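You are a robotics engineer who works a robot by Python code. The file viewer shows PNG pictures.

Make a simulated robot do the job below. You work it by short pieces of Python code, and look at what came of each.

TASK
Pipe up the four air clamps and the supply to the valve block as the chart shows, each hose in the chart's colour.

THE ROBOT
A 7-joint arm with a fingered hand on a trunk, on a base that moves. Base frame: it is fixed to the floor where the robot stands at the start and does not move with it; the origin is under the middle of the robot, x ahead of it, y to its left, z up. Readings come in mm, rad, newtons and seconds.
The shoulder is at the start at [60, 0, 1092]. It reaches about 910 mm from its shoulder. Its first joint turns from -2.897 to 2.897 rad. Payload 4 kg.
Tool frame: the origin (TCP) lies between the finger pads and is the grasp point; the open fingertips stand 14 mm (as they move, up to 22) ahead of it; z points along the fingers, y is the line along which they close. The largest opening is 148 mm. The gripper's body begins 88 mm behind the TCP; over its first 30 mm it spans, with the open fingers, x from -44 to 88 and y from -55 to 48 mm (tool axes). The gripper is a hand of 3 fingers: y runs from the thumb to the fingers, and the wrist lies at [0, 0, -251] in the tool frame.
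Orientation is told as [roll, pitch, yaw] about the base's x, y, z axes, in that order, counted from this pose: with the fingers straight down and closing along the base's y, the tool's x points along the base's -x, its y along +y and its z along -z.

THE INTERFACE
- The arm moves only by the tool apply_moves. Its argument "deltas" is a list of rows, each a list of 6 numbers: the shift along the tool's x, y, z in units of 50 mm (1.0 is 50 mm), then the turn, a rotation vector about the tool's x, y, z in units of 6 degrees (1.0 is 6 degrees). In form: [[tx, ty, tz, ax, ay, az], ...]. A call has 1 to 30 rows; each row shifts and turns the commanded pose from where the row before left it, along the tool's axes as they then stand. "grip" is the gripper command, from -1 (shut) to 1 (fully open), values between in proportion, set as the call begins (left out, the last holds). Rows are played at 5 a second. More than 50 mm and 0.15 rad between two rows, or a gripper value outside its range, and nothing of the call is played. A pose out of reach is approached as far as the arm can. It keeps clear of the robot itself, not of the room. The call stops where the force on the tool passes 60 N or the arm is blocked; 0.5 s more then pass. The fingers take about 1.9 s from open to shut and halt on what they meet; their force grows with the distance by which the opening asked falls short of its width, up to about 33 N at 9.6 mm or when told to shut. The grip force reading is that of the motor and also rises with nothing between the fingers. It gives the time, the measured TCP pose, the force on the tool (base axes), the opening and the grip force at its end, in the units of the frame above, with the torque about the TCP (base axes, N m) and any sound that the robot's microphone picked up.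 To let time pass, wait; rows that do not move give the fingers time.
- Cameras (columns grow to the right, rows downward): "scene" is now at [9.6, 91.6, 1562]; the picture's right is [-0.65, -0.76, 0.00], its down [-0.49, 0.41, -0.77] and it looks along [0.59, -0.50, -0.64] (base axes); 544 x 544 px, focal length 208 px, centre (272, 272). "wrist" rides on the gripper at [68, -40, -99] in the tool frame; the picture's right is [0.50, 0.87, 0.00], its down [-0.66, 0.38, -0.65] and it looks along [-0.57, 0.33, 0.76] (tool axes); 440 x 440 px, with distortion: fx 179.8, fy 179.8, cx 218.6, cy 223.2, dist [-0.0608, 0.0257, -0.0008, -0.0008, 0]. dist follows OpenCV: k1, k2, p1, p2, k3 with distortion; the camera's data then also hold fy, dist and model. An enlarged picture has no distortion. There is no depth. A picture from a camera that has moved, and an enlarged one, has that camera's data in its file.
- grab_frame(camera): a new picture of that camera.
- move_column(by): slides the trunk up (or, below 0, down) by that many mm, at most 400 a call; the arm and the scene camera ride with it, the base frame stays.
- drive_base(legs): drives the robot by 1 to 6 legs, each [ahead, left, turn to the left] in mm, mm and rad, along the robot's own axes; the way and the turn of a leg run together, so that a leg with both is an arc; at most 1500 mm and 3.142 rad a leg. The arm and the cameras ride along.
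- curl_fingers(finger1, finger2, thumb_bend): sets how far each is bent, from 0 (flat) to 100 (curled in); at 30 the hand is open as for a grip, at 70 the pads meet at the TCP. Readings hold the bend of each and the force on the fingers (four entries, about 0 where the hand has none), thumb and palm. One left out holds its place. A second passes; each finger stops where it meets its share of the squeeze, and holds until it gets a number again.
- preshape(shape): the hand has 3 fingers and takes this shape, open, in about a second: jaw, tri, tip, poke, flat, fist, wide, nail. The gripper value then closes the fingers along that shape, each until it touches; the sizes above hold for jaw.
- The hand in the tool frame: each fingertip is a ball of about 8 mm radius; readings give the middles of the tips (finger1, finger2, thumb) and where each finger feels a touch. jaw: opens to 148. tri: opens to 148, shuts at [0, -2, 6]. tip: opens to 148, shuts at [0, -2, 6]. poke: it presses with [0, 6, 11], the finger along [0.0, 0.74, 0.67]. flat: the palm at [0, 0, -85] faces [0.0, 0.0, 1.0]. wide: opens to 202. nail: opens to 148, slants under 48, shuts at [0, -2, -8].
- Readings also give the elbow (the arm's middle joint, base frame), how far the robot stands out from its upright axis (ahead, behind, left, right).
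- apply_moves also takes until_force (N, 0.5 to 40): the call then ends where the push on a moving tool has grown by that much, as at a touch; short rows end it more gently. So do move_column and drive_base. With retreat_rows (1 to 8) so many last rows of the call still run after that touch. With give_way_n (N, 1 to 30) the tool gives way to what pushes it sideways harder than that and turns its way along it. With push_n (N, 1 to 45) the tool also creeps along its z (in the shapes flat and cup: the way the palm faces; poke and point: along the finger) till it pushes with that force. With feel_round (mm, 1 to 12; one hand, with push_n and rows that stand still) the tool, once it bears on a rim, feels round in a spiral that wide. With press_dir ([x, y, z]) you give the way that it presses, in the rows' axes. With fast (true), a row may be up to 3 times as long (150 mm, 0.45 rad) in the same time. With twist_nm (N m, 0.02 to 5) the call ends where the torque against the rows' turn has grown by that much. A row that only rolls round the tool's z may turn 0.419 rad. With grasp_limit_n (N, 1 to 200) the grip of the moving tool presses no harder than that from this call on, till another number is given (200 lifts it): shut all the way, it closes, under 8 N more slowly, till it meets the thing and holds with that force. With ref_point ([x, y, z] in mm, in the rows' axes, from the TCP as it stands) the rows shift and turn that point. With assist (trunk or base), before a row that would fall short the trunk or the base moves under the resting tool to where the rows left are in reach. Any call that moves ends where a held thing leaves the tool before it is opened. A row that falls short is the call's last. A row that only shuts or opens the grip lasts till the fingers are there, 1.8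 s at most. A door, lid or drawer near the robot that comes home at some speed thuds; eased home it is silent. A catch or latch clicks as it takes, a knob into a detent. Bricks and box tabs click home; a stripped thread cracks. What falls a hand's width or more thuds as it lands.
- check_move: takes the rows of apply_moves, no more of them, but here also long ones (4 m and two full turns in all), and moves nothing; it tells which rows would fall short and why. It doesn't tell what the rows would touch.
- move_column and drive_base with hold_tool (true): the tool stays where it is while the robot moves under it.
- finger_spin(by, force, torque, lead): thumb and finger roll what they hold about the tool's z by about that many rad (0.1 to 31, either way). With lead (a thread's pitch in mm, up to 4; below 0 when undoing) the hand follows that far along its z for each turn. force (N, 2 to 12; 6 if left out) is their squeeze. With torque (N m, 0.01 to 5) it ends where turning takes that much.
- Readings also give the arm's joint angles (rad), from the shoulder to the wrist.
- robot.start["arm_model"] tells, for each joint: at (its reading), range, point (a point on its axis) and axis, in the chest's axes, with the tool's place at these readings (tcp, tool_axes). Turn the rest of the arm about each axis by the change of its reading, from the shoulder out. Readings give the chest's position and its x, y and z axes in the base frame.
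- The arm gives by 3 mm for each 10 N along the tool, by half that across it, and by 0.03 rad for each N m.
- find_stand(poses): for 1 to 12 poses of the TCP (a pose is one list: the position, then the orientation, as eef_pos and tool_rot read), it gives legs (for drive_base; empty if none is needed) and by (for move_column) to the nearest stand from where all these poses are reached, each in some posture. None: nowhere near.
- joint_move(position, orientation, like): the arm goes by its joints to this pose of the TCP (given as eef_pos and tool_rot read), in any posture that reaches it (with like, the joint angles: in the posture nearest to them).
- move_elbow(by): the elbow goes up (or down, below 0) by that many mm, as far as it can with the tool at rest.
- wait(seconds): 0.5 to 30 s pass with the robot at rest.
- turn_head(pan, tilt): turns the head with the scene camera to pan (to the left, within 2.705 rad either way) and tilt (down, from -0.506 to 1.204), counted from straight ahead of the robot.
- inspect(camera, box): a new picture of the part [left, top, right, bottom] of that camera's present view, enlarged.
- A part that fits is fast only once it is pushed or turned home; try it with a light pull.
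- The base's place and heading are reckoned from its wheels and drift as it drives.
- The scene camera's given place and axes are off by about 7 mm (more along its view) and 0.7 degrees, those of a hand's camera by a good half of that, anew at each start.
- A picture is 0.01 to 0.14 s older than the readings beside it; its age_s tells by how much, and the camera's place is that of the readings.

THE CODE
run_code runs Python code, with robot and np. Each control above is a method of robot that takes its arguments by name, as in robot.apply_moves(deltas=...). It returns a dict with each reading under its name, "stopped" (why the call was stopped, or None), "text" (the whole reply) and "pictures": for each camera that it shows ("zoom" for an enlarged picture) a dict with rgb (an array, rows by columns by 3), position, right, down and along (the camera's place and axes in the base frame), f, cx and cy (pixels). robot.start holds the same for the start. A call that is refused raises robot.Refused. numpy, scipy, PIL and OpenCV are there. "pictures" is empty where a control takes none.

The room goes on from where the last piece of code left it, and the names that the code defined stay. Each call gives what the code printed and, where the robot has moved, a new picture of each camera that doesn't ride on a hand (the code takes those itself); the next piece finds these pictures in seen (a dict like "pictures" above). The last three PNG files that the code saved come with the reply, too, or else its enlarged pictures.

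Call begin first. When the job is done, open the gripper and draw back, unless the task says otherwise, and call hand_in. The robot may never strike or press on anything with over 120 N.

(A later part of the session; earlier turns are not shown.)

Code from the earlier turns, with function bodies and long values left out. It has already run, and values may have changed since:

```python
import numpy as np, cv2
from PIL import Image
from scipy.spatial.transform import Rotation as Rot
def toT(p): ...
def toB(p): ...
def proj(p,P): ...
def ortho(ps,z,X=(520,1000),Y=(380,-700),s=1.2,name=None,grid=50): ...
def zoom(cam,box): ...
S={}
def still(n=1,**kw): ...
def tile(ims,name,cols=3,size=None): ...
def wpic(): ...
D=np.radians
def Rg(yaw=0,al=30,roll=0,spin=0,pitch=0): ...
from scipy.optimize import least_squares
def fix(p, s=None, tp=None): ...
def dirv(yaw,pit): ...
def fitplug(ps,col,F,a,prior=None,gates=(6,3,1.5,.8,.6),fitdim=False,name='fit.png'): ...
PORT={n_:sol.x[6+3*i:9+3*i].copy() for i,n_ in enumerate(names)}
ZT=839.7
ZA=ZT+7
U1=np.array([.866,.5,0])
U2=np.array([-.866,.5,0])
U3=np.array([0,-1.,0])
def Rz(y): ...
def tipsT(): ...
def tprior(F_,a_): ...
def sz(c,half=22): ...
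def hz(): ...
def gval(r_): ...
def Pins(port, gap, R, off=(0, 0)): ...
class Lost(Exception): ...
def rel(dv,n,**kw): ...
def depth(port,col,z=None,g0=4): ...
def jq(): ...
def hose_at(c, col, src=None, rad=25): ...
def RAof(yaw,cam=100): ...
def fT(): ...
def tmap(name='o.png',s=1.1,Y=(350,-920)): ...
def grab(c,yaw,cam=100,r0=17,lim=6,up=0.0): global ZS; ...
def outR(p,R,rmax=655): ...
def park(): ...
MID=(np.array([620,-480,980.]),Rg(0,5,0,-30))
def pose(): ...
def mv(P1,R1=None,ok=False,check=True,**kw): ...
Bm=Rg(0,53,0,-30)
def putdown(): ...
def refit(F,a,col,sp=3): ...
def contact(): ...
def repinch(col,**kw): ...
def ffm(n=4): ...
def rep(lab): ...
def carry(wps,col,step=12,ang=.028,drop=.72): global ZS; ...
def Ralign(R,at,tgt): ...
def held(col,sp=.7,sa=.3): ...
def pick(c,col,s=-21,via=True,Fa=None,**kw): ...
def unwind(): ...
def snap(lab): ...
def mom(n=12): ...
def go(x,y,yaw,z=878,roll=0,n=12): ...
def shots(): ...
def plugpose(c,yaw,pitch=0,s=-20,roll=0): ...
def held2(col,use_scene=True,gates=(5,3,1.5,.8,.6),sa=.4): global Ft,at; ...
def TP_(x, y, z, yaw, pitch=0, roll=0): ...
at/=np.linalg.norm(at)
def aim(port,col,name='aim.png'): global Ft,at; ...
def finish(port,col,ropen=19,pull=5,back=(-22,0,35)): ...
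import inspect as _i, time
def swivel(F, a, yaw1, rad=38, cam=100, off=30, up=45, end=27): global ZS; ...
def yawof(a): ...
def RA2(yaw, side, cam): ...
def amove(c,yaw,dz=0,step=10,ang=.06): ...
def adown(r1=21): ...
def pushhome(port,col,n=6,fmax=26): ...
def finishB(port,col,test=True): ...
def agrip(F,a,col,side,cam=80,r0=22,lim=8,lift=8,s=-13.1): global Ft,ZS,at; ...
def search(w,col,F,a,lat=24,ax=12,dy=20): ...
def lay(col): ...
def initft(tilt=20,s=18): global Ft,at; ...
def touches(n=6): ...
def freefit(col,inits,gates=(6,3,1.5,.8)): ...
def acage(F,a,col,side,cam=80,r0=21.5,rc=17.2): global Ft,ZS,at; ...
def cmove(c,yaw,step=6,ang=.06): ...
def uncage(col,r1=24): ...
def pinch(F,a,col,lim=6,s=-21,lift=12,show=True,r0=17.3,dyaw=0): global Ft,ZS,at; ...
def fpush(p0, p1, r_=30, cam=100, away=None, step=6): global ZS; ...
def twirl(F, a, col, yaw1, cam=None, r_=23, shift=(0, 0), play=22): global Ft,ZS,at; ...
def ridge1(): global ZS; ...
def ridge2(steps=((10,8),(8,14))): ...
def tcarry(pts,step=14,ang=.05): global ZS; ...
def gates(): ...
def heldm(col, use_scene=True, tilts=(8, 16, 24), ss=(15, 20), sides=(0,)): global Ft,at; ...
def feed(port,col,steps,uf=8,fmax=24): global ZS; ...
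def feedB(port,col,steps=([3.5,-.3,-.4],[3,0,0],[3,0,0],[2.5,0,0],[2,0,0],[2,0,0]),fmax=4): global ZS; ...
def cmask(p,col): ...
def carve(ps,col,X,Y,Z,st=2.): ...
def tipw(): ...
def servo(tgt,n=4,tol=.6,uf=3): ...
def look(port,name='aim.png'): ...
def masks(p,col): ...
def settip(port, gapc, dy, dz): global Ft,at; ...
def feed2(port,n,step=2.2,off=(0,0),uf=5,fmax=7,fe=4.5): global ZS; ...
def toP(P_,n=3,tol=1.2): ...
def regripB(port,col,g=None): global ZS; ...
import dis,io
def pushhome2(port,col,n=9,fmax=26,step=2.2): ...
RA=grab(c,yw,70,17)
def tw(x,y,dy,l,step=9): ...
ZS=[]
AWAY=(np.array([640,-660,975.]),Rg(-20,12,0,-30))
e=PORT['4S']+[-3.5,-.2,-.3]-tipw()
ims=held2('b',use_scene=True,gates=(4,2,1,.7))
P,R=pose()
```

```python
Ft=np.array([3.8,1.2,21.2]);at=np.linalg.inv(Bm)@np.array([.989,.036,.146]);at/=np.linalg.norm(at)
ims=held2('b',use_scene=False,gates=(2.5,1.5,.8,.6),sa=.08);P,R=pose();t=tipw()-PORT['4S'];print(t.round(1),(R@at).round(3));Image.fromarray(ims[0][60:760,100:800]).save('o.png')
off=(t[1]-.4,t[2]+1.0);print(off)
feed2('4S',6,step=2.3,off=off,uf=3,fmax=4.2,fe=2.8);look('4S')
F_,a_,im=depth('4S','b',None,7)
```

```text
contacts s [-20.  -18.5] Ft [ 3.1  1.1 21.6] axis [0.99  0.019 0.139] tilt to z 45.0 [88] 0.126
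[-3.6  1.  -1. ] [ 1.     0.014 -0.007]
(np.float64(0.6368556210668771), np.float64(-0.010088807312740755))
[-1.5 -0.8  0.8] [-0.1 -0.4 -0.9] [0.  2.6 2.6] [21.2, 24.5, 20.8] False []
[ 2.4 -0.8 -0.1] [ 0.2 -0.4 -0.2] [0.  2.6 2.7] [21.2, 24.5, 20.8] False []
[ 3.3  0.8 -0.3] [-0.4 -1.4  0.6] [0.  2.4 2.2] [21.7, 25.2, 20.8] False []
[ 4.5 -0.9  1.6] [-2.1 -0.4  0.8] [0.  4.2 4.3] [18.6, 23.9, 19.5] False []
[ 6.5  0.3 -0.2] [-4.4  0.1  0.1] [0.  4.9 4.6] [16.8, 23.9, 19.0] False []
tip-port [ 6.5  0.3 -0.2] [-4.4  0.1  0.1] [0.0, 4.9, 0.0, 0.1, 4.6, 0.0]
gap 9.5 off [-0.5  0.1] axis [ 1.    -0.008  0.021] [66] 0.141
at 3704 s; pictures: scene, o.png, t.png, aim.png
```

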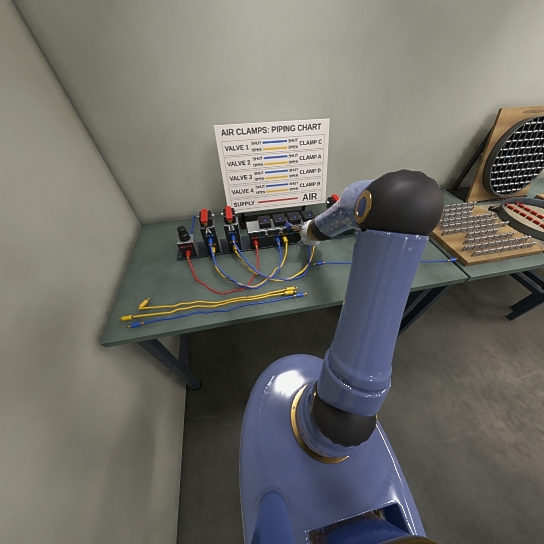

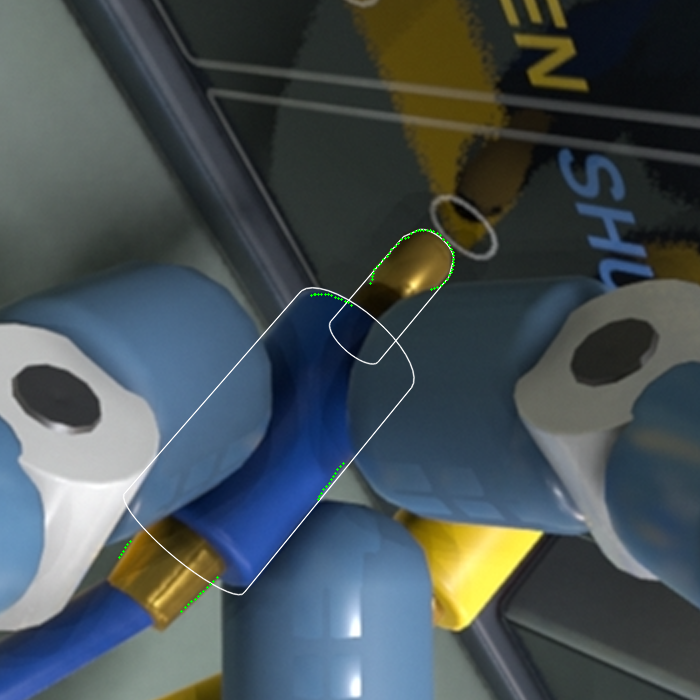

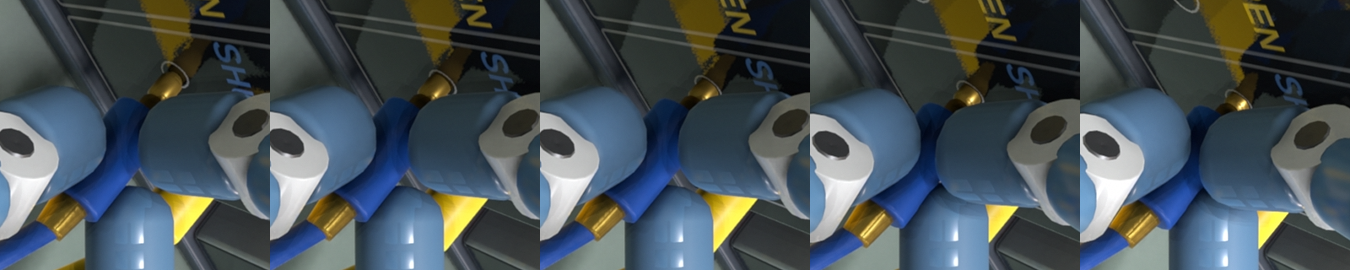

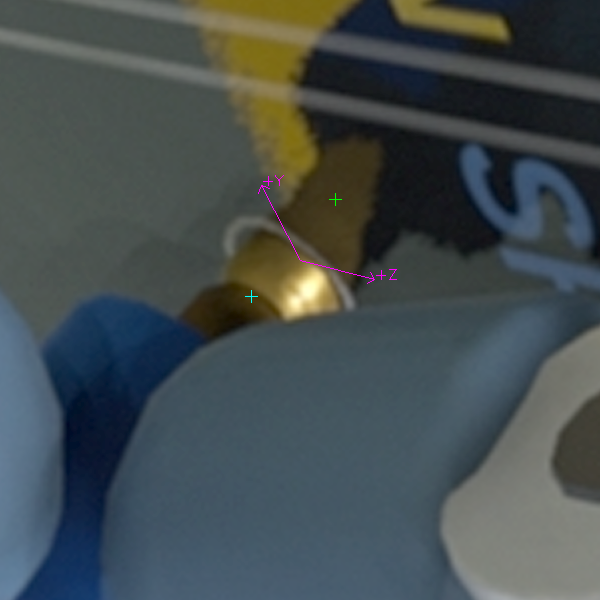

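```python
feedB('4S','b',steps=([1.5,0,0],[1.5,0,0]),fmax=6.5)
F_,a_,im=depth('4S','b',None,7);look('4S');print(S['touch'])
```

```text
[1.4 0.6 0. ] [-3.7 -0.6  1.2] [0.0, 5.4, 0.0, 0.0, 4.7, 0.0] False []
[3.1 1.3 0.9] [-4.5 -1.1  0.2] [0.0, 5.4, 0.0, 0.1, 5.0, 0.0] False []
gap 3.9 off [ 0. -0.] axis [ 1.    -0.     0.001] [22] 0.145
tip-port [9.6 1.7 0.6] [-4.5 -1.1  0.2] [0.0, 5.4, 0.0, 0.1, 5.0, 0.0]
[None, [-9.0, 2.2, 7.4], [-3.9, -10.5, 6.8]]
at 3706 s; pictures: scene, t.png, aim.png
```

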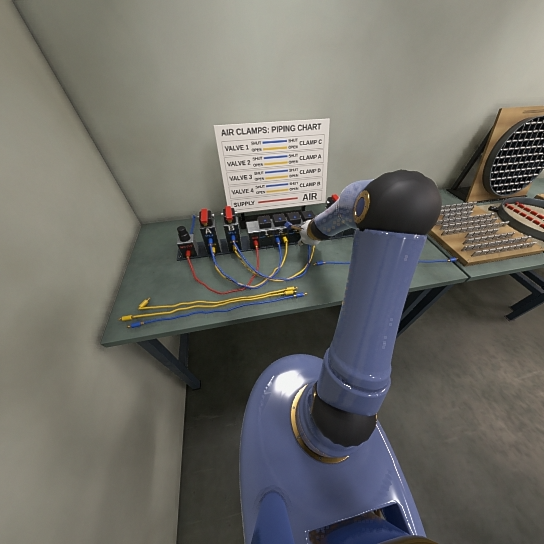

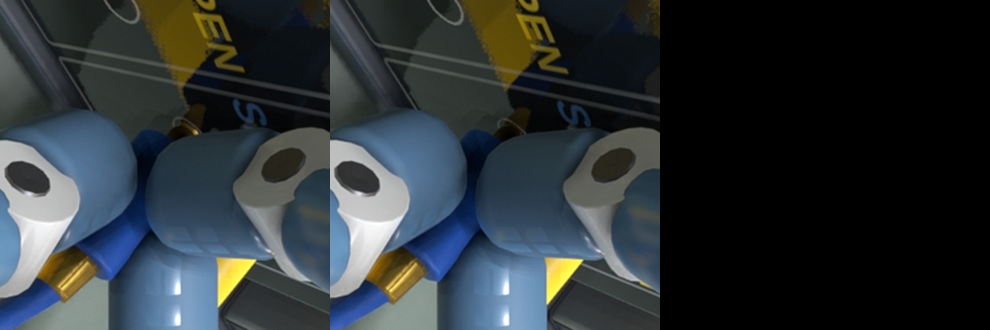

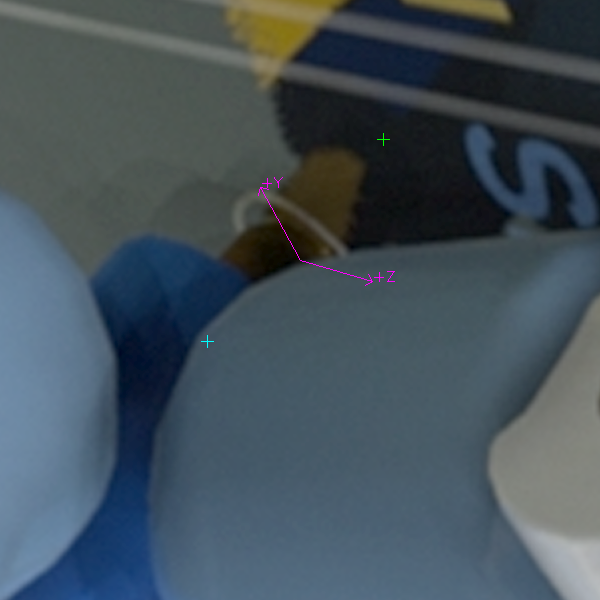

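```python
regripB('4S','b',6.3)
ok=pushhome2('4S','b');print(ok)
if ok: print('gap',finishB('4S','b'))
```

```text
to rim [-0.1  0.8  0.7] [0.3 1.  1.9] [0.0, 0.0, 0.1, 0.0, 0.1, 0.0] None
[4.6, 4.1, 0.0, 0.0, 5.7, 0.0] [[-20.1, 0.2, 11.4], [-30.7, -11.5, -3.6], [-28.4, 9.7, -4.5]] [-3.6  0.4  1.9]
[ 0.6 -0.1  0.2] [-6.4  0.7  2. ] [4.7, 5.0, 0.1, 0.0, 6.6, 0.1] []
[0.8 0.9 0.8] [-8.9  1.1  1.7] [6.0, 5.3, 0.0, 0.1, 8.1, 0.0] []
[2.3 1.7 1.3] [-13.2   0.8   3.1] [7.0, 6.6, 0.0, 0.0, 10.0, 0.0] []
[3.7 1.2 0.4] [-15.9   2.1   2. ] [6.5, 7.1, 0.0, 0.0, 11.8, 0.0] []
[ 6.9 -0.4  0.2] [-11.8   2.    2.2] [6.1, 6.4, 0.0, 0.0, 11.2, 0.1] ['heard: snap']
True
STOP stopped in row 3: the force on the tool changed by as much as was asked; the commanded pose now lies on the row's line, as far along as the tool got
pull [(-0.4, -1.5), (-1.4, -0.2), (-2.1, 1.0), (-3.2, 1.3)] [4.1, 2.6, 0.1, 0.1, 3.3, 0.0]
gap -4.0 off [-0.6  0.4] axis [0.997 0.047 0.062] [121] 0.148
back None [ 0.2 -0.6  0.4]
gap -3.9504086754647005
at 3736 s; pictures: scene, t.png, aim.png
```

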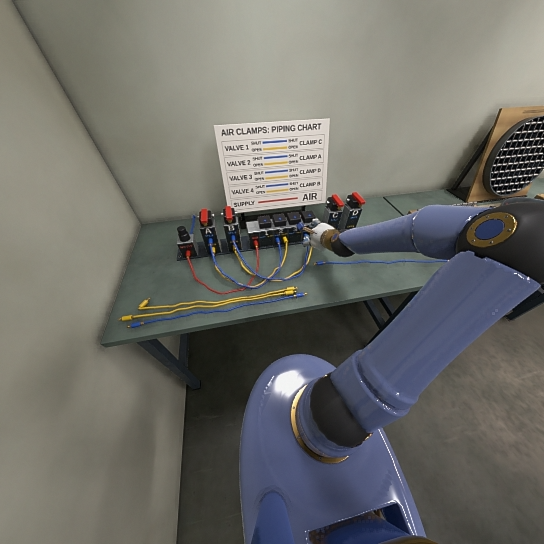

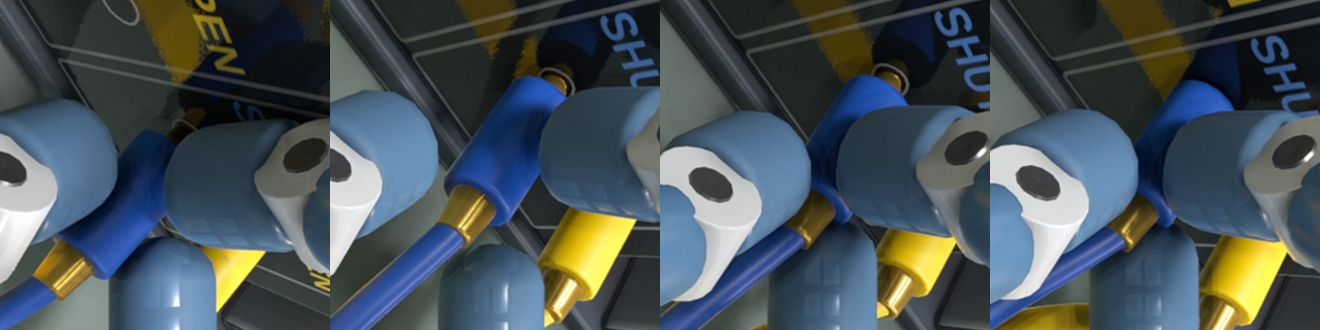

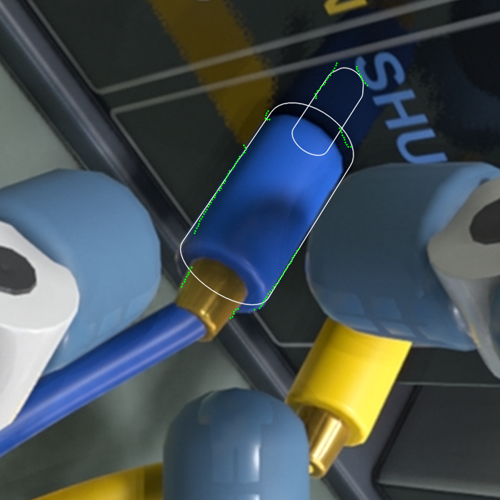

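```python
unwind();park();zs=tmap(Y=(350,-950),s=1.0)
z1=sz(np.array([625,270,ZA]),22);z2=sz(np.array([610,-255,ZA]),20)
tile([ortho([z1],ZA,(550,720),(350,180),3.2,'t.png'),ortho([z2],ZA,(540,710),(-170,-340),3.2,'t.png')],'t.png',2,544);print(S['joint angles'])
```

```text
jm [0.54 0.03 0.06 1.79 0.09 1.17 0.54] [0.784, 0.026, 0.307, 1.789, 0.079, 1.173, 0.546] None
[1.292, 0.368, -0.169, 1.47, 0.108, 1.143, 0.787]
at 3744 s; pictures: scene, o.png, t.png
```

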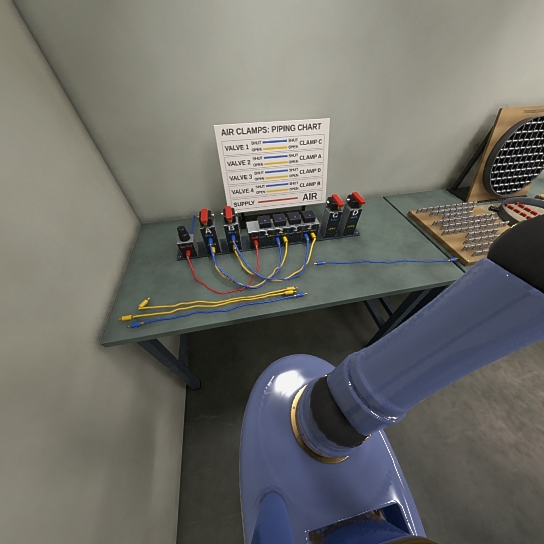

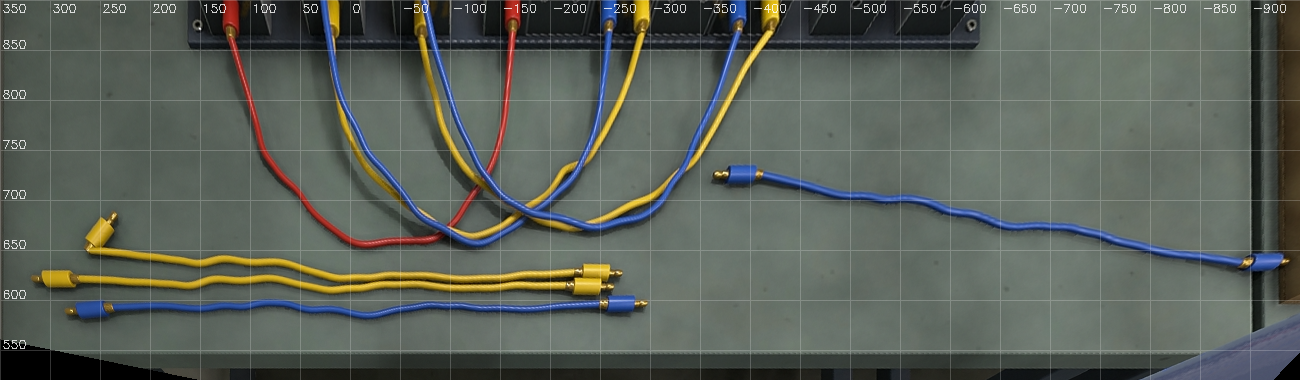

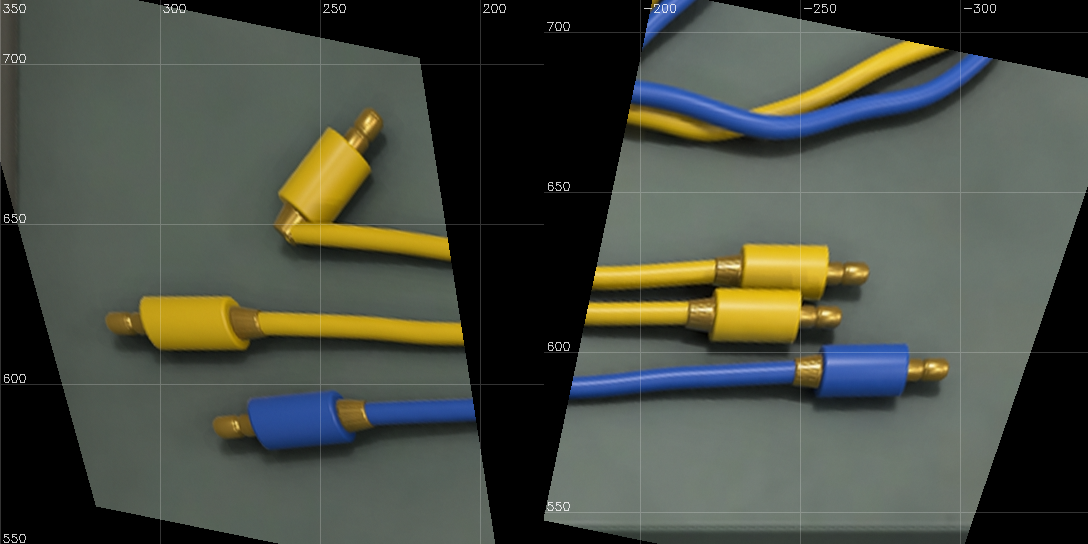

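```python
def cdis(fn):
    b=io.StringIO();dis.dis(fn,file=b);out=[];cur=''
    for ln in b.getvalue().splitlines():
        if not ln.split(): continue
        if '(' in ln: cur+=ln[ln.index('(')+1:ln.rindex(')')].replace(' + NULL|self','').replace(' + NULL','')+' '
        elif 'CALL' in ln: cur+='<c> '
        elif 'LOAD_SMALL_INT' in ln: cur+=ln.split()[-1]+' '
        if 'STORE' in ln or 'POP_TOP' in ln: out.append(cur);cur=''
    print('\n'.join(out))
cdis(fpush);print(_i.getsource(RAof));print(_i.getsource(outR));print(U1,U2,U3)
z2=sz(np.array([620,-130,ZA]),34);ortho([z2],ZT+3,(540,720),(30,-310),3.5,'t.png');
```

```text
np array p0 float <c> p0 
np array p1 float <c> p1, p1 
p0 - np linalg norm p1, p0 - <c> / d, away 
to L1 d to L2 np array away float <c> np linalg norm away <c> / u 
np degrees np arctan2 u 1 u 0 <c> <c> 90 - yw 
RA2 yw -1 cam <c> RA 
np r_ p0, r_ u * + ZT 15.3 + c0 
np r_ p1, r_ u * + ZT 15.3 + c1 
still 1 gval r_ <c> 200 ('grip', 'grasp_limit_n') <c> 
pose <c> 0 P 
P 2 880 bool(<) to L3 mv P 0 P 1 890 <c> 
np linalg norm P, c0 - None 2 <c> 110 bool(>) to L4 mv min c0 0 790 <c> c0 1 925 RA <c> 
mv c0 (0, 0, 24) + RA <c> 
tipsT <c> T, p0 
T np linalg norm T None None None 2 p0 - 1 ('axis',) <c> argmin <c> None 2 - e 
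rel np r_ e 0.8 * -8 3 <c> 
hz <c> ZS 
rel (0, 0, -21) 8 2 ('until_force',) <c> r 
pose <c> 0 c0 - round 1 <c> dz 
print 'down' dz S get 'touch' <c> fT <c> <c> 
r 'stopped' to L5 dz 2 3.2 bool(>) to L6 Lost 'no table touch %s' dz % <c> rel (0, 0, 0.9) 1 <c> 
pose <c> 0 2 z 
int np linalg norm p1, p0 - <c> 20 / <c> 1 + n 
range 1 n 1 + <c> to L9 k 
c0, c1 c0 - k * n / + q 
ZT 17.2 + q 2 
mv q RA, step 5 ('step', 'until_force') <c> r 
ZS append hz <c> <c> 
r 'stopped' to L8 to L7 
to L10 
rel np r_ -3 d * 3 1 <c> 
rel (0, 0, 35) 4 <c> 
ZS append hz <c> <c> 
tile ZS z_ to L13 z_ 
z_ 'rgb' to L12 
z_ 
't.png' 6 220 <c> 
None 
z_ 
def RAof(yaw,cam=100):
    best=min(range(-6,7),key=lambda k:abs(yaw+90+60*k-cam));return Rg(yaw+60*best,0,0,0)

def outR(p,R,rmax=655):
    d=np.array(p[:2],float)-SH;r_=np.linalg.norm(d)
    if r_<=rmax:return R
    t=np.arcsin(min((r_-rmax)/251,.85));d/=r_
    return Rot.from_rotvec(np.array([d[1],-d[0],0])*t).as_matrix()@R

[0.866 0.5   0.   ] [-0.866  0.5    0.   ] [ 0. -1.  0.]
at 3744 s; pictures: t.png
```

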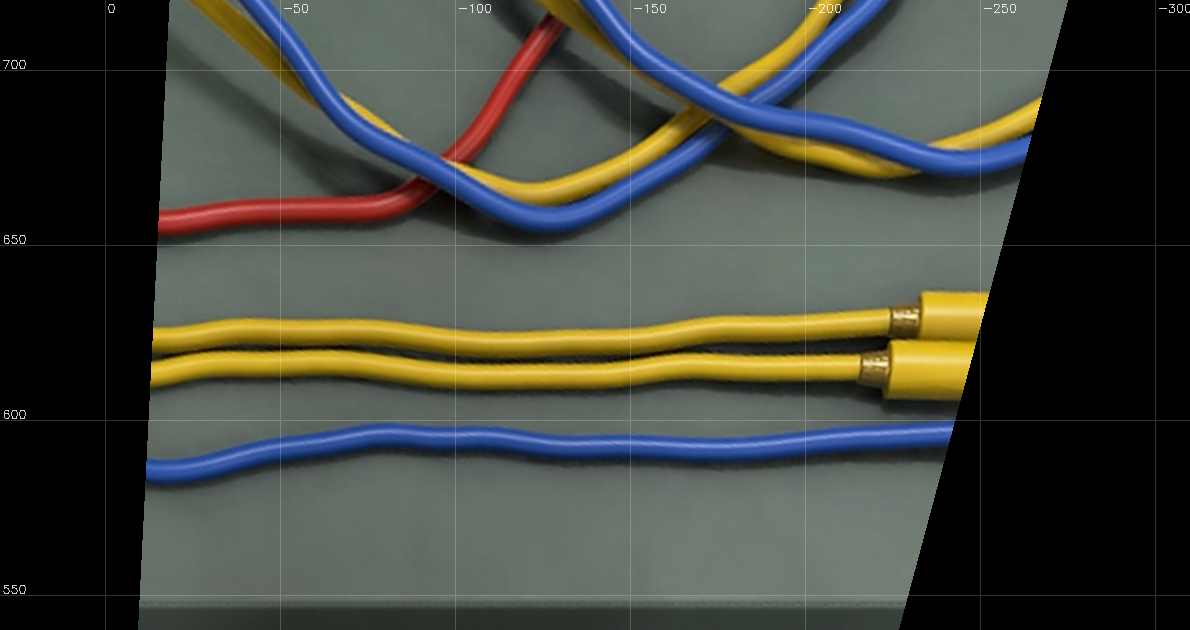

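```python
def pdrag(p0,p1,u,tilt=20,r_=24,cam=100,force=2.0):
    # one fingertip rests on a hose at p0 and slides it to p1; u: direction from that fingertip to the hand's middle
    global ZS
    u=np.r_[u,0.];u/=np.linalg.norm(u);RA=RA2(np.degrees(np.arctan2(u[1],u[0]))-90,-1,cam)
    RA=Rot.from_rotvec(np.cross(u,[0,0,1.])*D(tilt)).as_matrix()@RA
    still(1,grip=gval(r_),grasp_limit_n=200);T=np.array(S['fingertips'])@RA.T;i=T[:,2].argmin();print('tips',T.round(1).tolist(),i)
    pt=lambda p,h:np.r_[p[:2],ZT+h]-T[i]
    mv(pt(p0,70),RA);mv(pt(p0,32),RA);still(1);e=np.array(p0)-tipsT()[i][:2];rel(np.r_[e*.8,-8],3);ZS=[hz()]
    r=rel([0,0,-16],8,until_force=force);t=tipsT()[i];print('down',t.round(1),round(t[2]-ZT,1),S['finger forces'],fT());ZS.append(hz())
    if not r['stopped']: raise Lost('no touch')
    d=np.array(p1)-p0
    for k in range(2): rel(np.r_[d/2,-.4],4,until_force=6);ZS.append(hz());print(tipsT()[i].round(1),S['finger forces'],fT())
    rel([0,0,35],4);ZS.append(hz());tile([z_['rgb'] for z_ in ZS],'t.png',5,270)
mv(*MID)
pdrag(np.array([626.,-190]),np.array([651.,-190]),(0,1))
mv(*AWAY);z2=sz(np.array([620,-190,ZA]),28);ortho([z2],ZT+3,(560,720),(-60,-310),3.5,'o.png');
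```

```text
tips [[20.9, 14.3, -1.3], [0.4, -20.2, -13.8], [-21.1, 13.1, -1.2]] 1
down [ 625.8 -190.7  854.1] 14.4 [0.0, 0.1, 0.1, 0.0, 0.0, 0.0] [-0.3  0.3  1. ]
[ 635.4 -190.6  852.7] [0.0, 0.0, 0.1, 0.1, 0.0, 0.0] [-1.2 -0.8  2.5]
[ 648.3 -188.8  850.6] [0.0, 0.0, 0.0, 0.0, 0.1, 0.0] [-1.7 -0.2  4.2]
at 3761 s; pictures: scene, t.png, o.png
```

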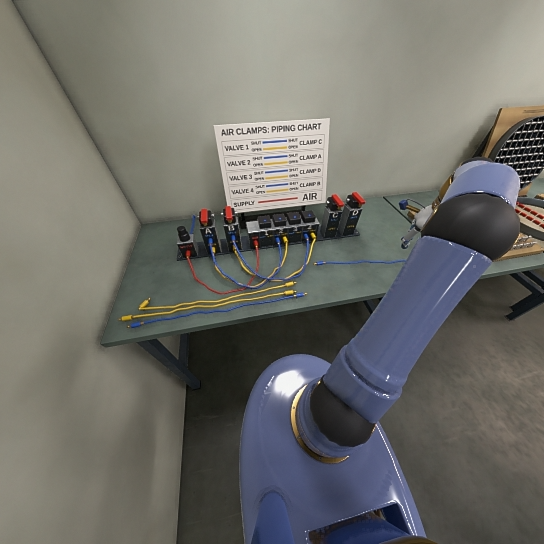

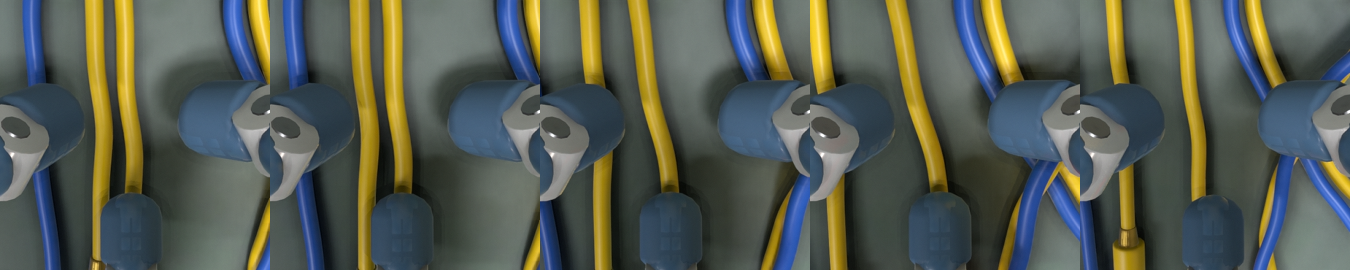

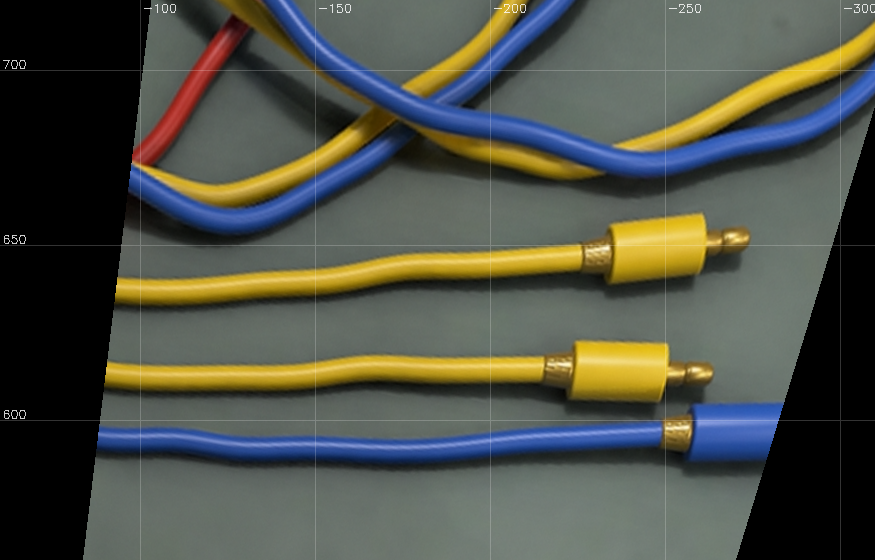

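```python
z0=ZT+16
def tgrab(c0,col,cam,src=None):
    global RA,ZS
    c,yw=hose_at(np.array(c0,float),col,src=src,rad=12);print('hose',c.round(1),round(yw,1))
    RA=RAof(yw,cam);still(1,grip=gval(17),grasp_limit_n=200);mv([c[0],c[1],935],outR(c,RA,670));RA=grab(c,yw,cam,17);return c
def tw(x,y,dy,l,step=9):
    mv([x,y,z0+l],outR((x,y),Rz(D(dy))@RA,680),step=step,ok=True);ZS.append(wpic());print(np.round((x,y,dy,l),1),fT(),S['grasp_force'])
def tshow(): tile([z_['rgb'][120:400,80:360] for z_ in ZS],'t.png',min(5,len(ZS)),270)
c=tgrab((644,-178),'y',80,src=z2);ZS=[]
tw(c[0],c[1]-4,0,25);tw(c[0],c[1]-25,0,85);tw(662,-275,8,88,12);tw(705,-370,18,88,12);tw(775,-450,25,85,10)
tshow()
zS=sz(np.array([790,-480,870.]),25);zW=fix(zoom('wrist',[150,200,280,330]));tile([zS['rgb'],zW['rgb']],'o.png',2,544)
```

```text
hose [ 643.1 -177.8] 95.3
STOP stopped in row 8: the force on the tool changed by as much as was asked; the commanded pose now lies on the row's line, as far along as the tool got
down [-0.5  0.8  1. ] [None, None, [-1.4, -18.8, 14.5]] [-0.3 -1.1  1.2]
bend [67.0, 70.0, 70.0] ff [6.1, 0.0, 0.0, 0.0, 0.0, 0.0] gf 6.2 tips [[9.9, 6.2, 8.2], [-5.3, 3.4, 6.7], [-0.4, -3.9, 7.2]] touch [[9.1, 4.8, 17.1], None, None]
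[1.  1.2 4.9] [1.1 0.6 1. ]
[ 643.1 -181.8    0.    25. ] [ 0.3  0.1 -0.1] 6.2
[ 643.1 -202.8    0.    85. ] [-0.4 -0.2  0.1] 6.6
[ 662 -275    8   88] [-1.  -0.3 -0.1] 5.7
[ 705 -370   18   88] [-0.1  0.2  0.5] 6.4
[ 775 -450   25   85] [-0.1 -0.3 -0.6] 5.9
at 3783 s; pictures: scene, t.png, o.png
```

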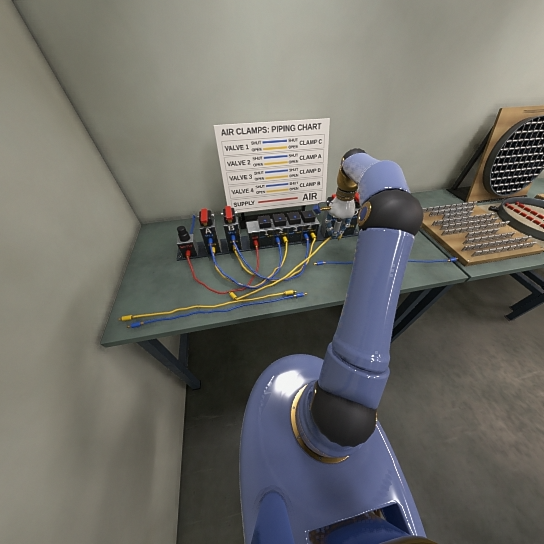

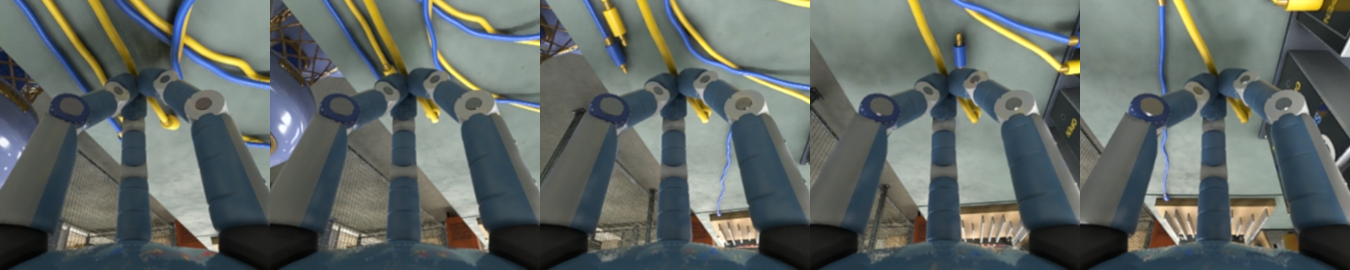

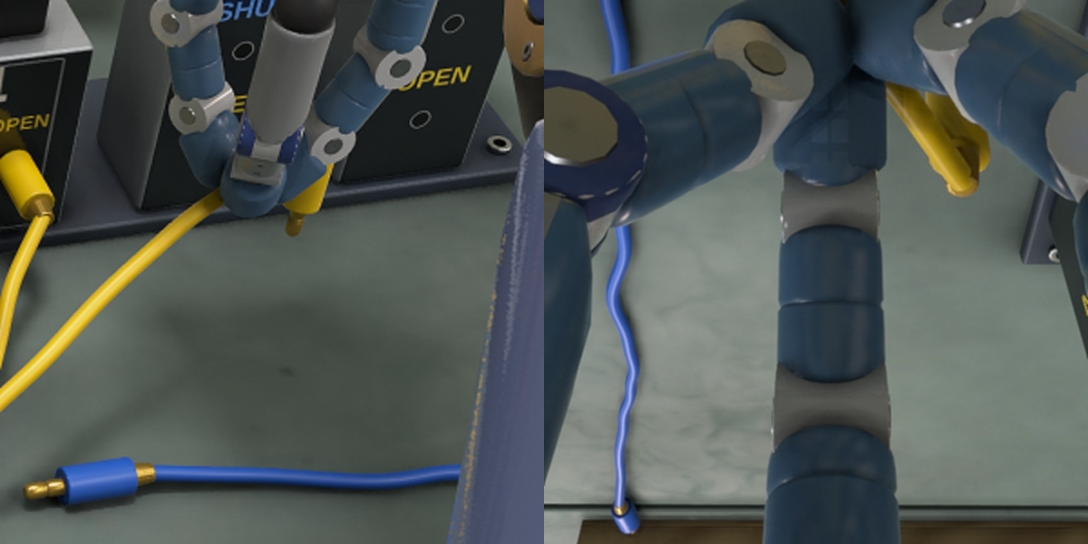

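```python
def hangJ(pw,ps):
    s_=least_squares(lambda J:np.r_[proj(zW,toB(J))-np.array(pw)*440/544,proj(zS,toB(J-[0,0,47]))-ps],pose()[0]-[0,0,15]);J=s_.x
    print('joint',J.round(1),s_.fun.round(1),(J-pose()[0]).round(1),'nipple height',round(J[2]-50-ZT,1));return J
def hlay(J,Ntarget,yaw,dy,lmin=6):
    # N: where the nipple touches down; the plug ends at that yaw
    global ZS
    ZS=[];P0=pose()[0].copy();q=P0[:2]+(np.array(Ntarget)-J[:2]);l0=P0[2]-z0-(J[2]-50-ZT);d=dirv(D(yaw),0)[:2]
    tw(q[0],q[1],dy,l0+8,7)
    for th in (0,25,45,65,85):
        s=47*np.sin(D(th));tw(q[0]-s*d[0],q[1]-s*d[1],dy,max(l0-1.5-47*(1-np.cos(D(th))),lmin),step=5)
    still(1,grip=gval(14),grasp_limit_n=200);still(1);rel([0,0,45],5)
J=hangJ((419,183),(294,228))
hlay(J,(803,-503),-32,25)
mv(*AWAY);zs=tmap(Y=(350,-950),s=1.0);z1=sz(np.array([770,-480,ZA]),26);ortho([z1],ZA,(680,850),(-380,-570),3.5,'t.png');
```

```text
joint [ 803.8 -490.8  926.4] [-0.1 -0.3  0.2 -0.3] [ 30.2 -41.6 -15.4] nipple height 36.7
[ 772.8 -461.4   25.    57.4] [ 0.5 -0.5 -0.4] 5.8
[ 772.8 -461.4   25.    47.9] [-0.3  1.1 -0.9] 6.3
[ 755.9 -450.8   25.    43.5] [0.1 0.7 0.2] 5.8
[ 744.6 -443.8   25.    34.2] [-0.3 -0.   0. ] 6.2
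[ 736.7 -438.8   25.    20.8] [ 0.8  0.8 -0.6] 5.7
[ 733.1 -436.5   25.     6. ] [-0.2 -0.1  0.2] 5.7
at 3798 s; pictures: scene, o.png, t.png
```

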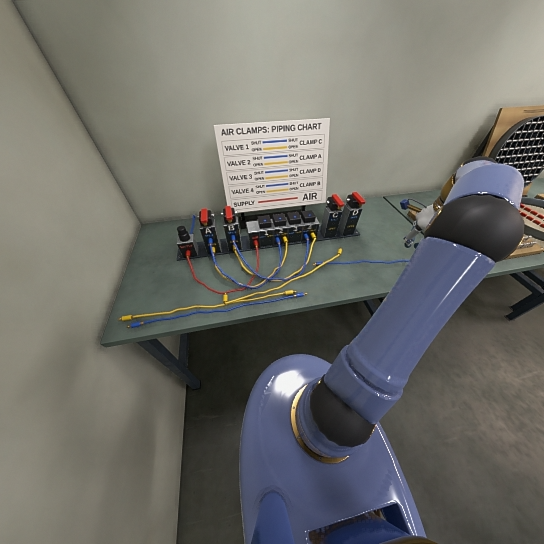

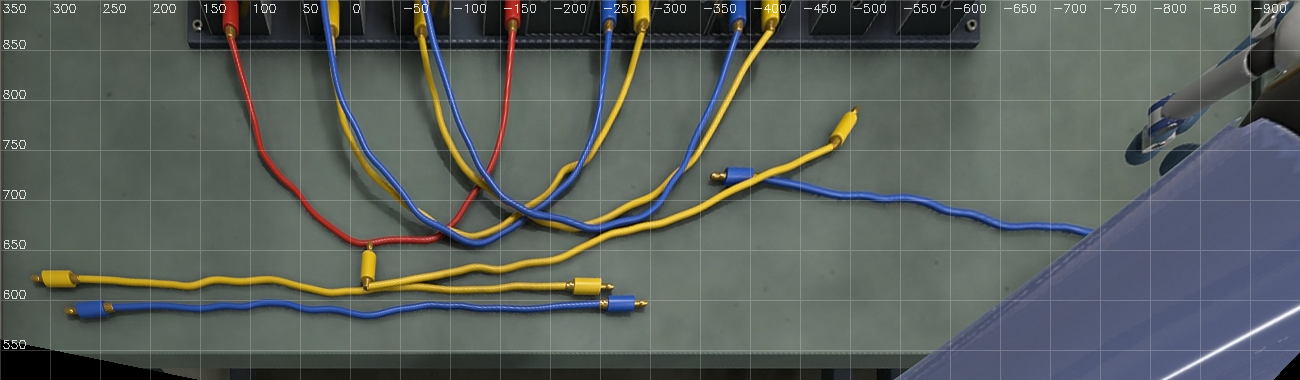

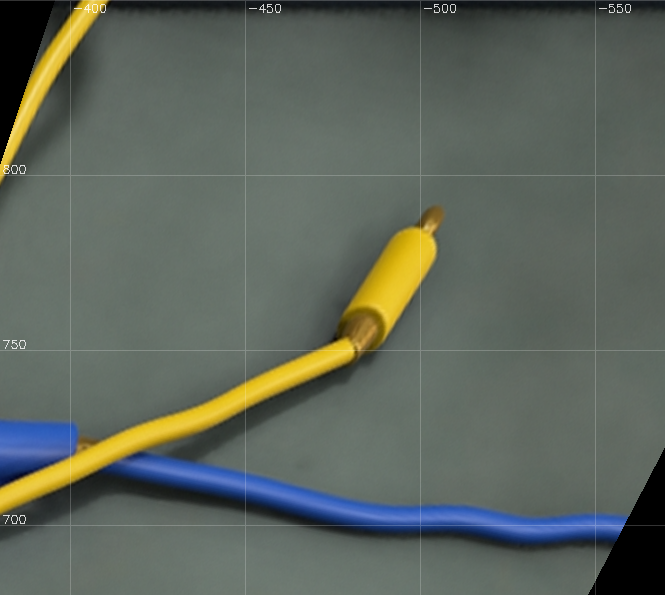

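```python
def fitat(x,y,yaw,col):
    a=dirv(D(yaw),0);F=np.array([x,y,ZA]);F,a,inf=fitplug([sz(F-12*a,22)],col,F,a,prior=tprior,gates=(4,2,1,.7),name=None);F=F+[.4,0,0];print(F.round(1),round(yawof(a),1),inf['n'],inf['rms']);return F,a
F,a=fitat(780,-498,-30,'y');AL=47
still(1,grip=gval(20.5),grasp_limit_n=200)
mv([710,-510,960],Rg(-22,25,0,-30))
pick(None,'y',via=False,Fa=(F,a),lift=12,lim=6,repress=True);print(toT(S['elbow']).round(0),S['fingertips'],PORT['CO'])
```

```text
[ 778.3 -497.4  846.7] -32.2 [122] 0.132
refit [-0.8  0.6 -0. ] [ 0.841 -0.541 -0.002] [167] 0.121
down [-0.1 -0.4  0.5] eased 0 [-0.1 -0.4  0.5] [0.0, 0.1, 0.0, 0.0, 0.8, 0.0]
closed [0.0, 2.1, 0.1, 0.0, 2.2, 0.0] [[-9.7, -0.1, 17.8], [-20.1, -13.2, 4.4], [-20.8, 12.9, 4.3]] [-0.1  0.7  0.6]
held [0.0, 5.1, 0.1, 0.0, 5.2, 0.0] [72.0, 67.0, 66.0] [None, [-9.8, 1.9, 6.5], [-4.2, -10.7, 5.9]]
[ 4.8  0.6 21.7] [0.588 0.343 0.733] [0.112, 0.452, -0.377, 2.1, -0.222, -0.204, 1.484]
[ 425. -264. 1282.] [[4.8, 2.8, 1.8], [-12.0, 6.9, 4.7], [0.3, -13.8, 5.1]] [ 858.471 -482.951  877.634]
at 3813 s; pictures: scene, t.png
```

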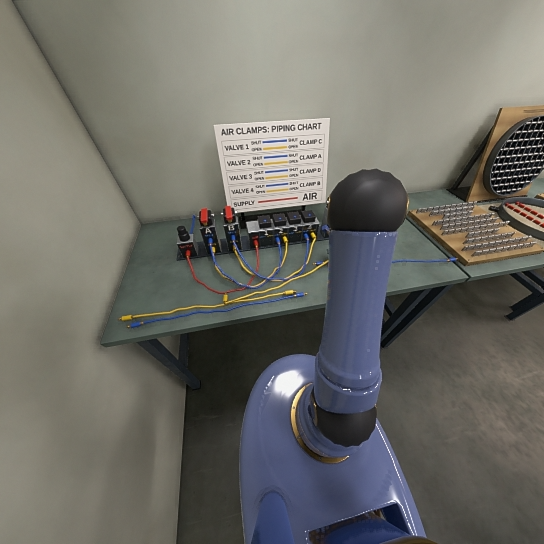

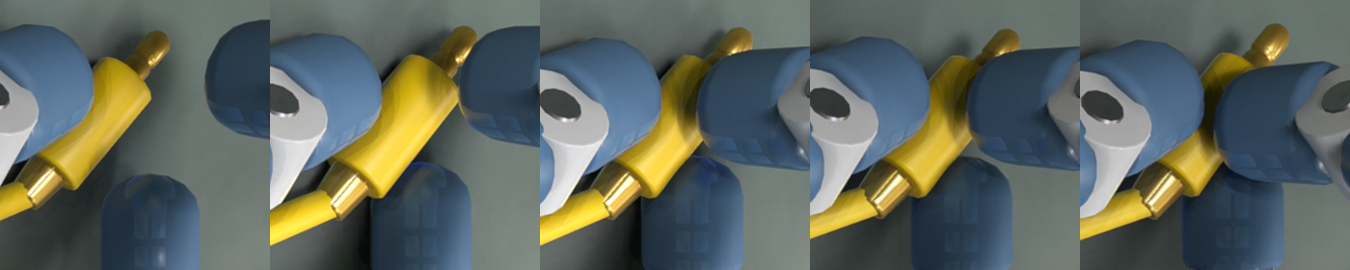

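```python
def toport(port,col,pre=(),roll=0,g1=26,gap=3.5,off=(0,0)):
    p=PORT[port];carry(list(pre)+[plugpose((p[0]-g1-20,p[1],p[2]),0,roll=roll)],col,step=7,ang=.03,drop=.5)
    tip,f=aim(port,col,'o.png');ax=pose()[1]@at
    ro=(f[0]-p)[1:] if f is not None and f[1]>.6 else np.zeros(2)
    off=np.clip(ro,-1,1)*.6+off
    R=Ralign(pose()[1],at,[1,0,-.01]) if np.abs(ax[1:]).max()>.05 else pose()[1]
    mv(Pins(port,gap,R,off),R,step=3,ang=.03,until_force=2.5);still(1);look(port);print('off',off.round(1),'axis',(pose()[1]@at).round(3));return off
off=toport('CO','y',[plugpose((778,-492,870),-20),plugpose((798,-488,878),-7)])
```

```text
[ 779. -495.  880.] 5.15 0.0 [72.0, 67.0, 66.0] [0.578, 0.449, 0.068, 2.018, -0.658, -0.171, 1.562]
[ 799. -489.  890.] 5.05 0.0 [72.0, 67.0, 66.0] [1.19, 0.627, 0.791, 1.906, -1.114, 0.038, 1.59]
[ 813. -487.  891.] 4.85 0.0 [72.0, 67.0, 66.0] [1.375, 0.867, 1.112, 1.819, -1.168, 0.251, 1.37]
contacts s [-19.1 -20.1] Ft [ 2.6  1.9 22.9] axis [ 0.997 -0.006  0.077] tilt to z 41.4 [101] 0.084
tip-port [-11.5  -4.1  -0.6] axis [ 1.    -0.003 -0.025] ring (array([ 0. , -0.4,  0.8]), 0.91)
tip-port [-2.8  0.3 -0.4] [-0.1 -0.1  0.4] [0.1, 4.8, 0.1, 0.1, 4.9, 0.0]
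off [-0.2  0.5] axis [ 1.    -0.005 -0.025]
at 3822 s; pictures: scene, t.png, o.png, aim.png
```

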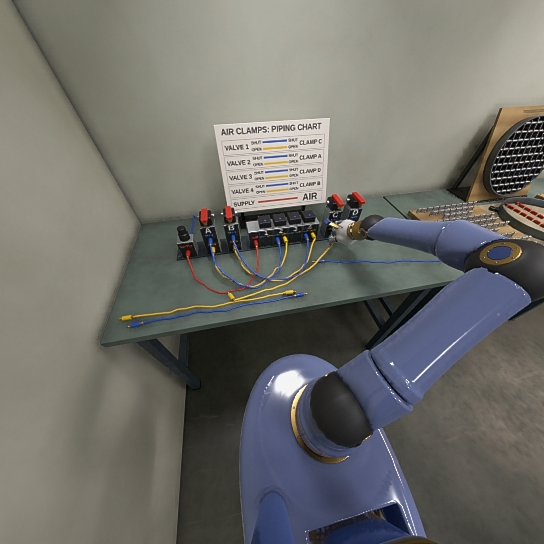

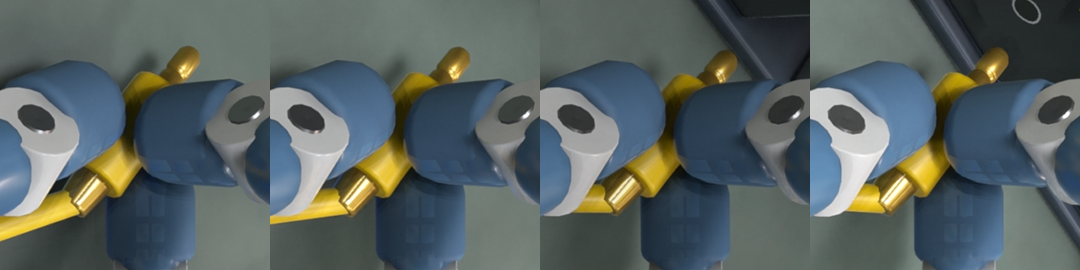

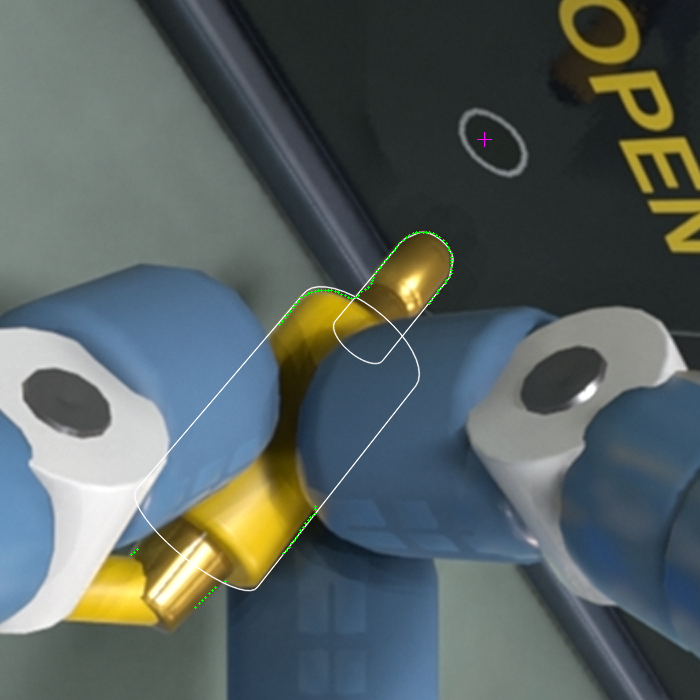

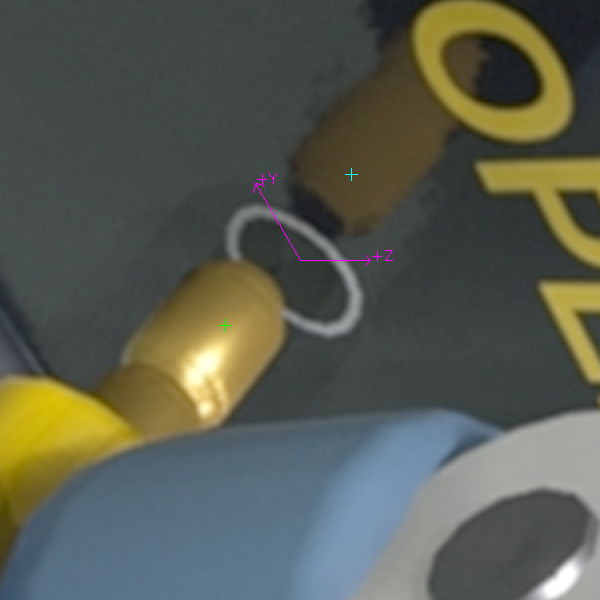

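```python
def feedin(port,col,off,extra=2):
    feed2(port,6,step=2.2,off=off,uf=3,fmax=4.2,fe=2.8)
    t=tipw()-PORT[port]
    if t[0]>4.5:
        Z0=list(ZS)
        for i in range(extra):
            if (tipw()-PORT[port])[0]>8.3 or S['finger forces'][1]<2: break
            rel([1.5,0,0],3,until_force=2.5);still(2);Z0.append(hz());print((tipw()-PORT[port]).round(1),fT(),S['finger forces'])
        tile([z_['rgb'][60:380,60:380] for z_ in Z0],'t.png',min(len(Z0),5),270)
    look(port);depth(port,col,None,7)
feedin('CO','y',(-1.0,-.7))
```

```text
[-0.8  0.7 -0.5] [ 0.4  0.4 -0.5] [0.  4.6 5. ] [17.6, 24.7, 17.6] False []
[ 1.1 -2.  -1.3] [-0.9 -0.   0. ] [0.1 4.6 5. ] [17.6, 24.7, 17.6] False []
[2.4 0.3 1.4] [-1.4 -0.6 -0.3] [0.  4.7 5.1] [16.5, 24.3, 18.1] False []
[4.1 1.1 1.4] [-2.3 -0.1  0.6] [0.1 4.6 5.3] [16.5, 24.3, 18.1] False []
[ 7.6 -2.  -1.2] [-3.3  1.  -0.1] [0.1 5.  5.8] [16.7, 23.9, 18.1] False []
[ 8.5 -1.2  0.8] [-4.3  0.8  0.9] [0.  5.1 5.8] [16.7, 23.9, 18.1] False []
tip-port [ 8.5 -1.2  0.8] [-4.3  0.8  0.9] [0.0, 5.1, 0.1, 0.0, 5.8, 0.0]
gap 5.5 off [-0.4  0.4] axis [1.    0.005 0.026] [73] 0.172
at 3829 s; pictures: scene, t.png, aim.png
```

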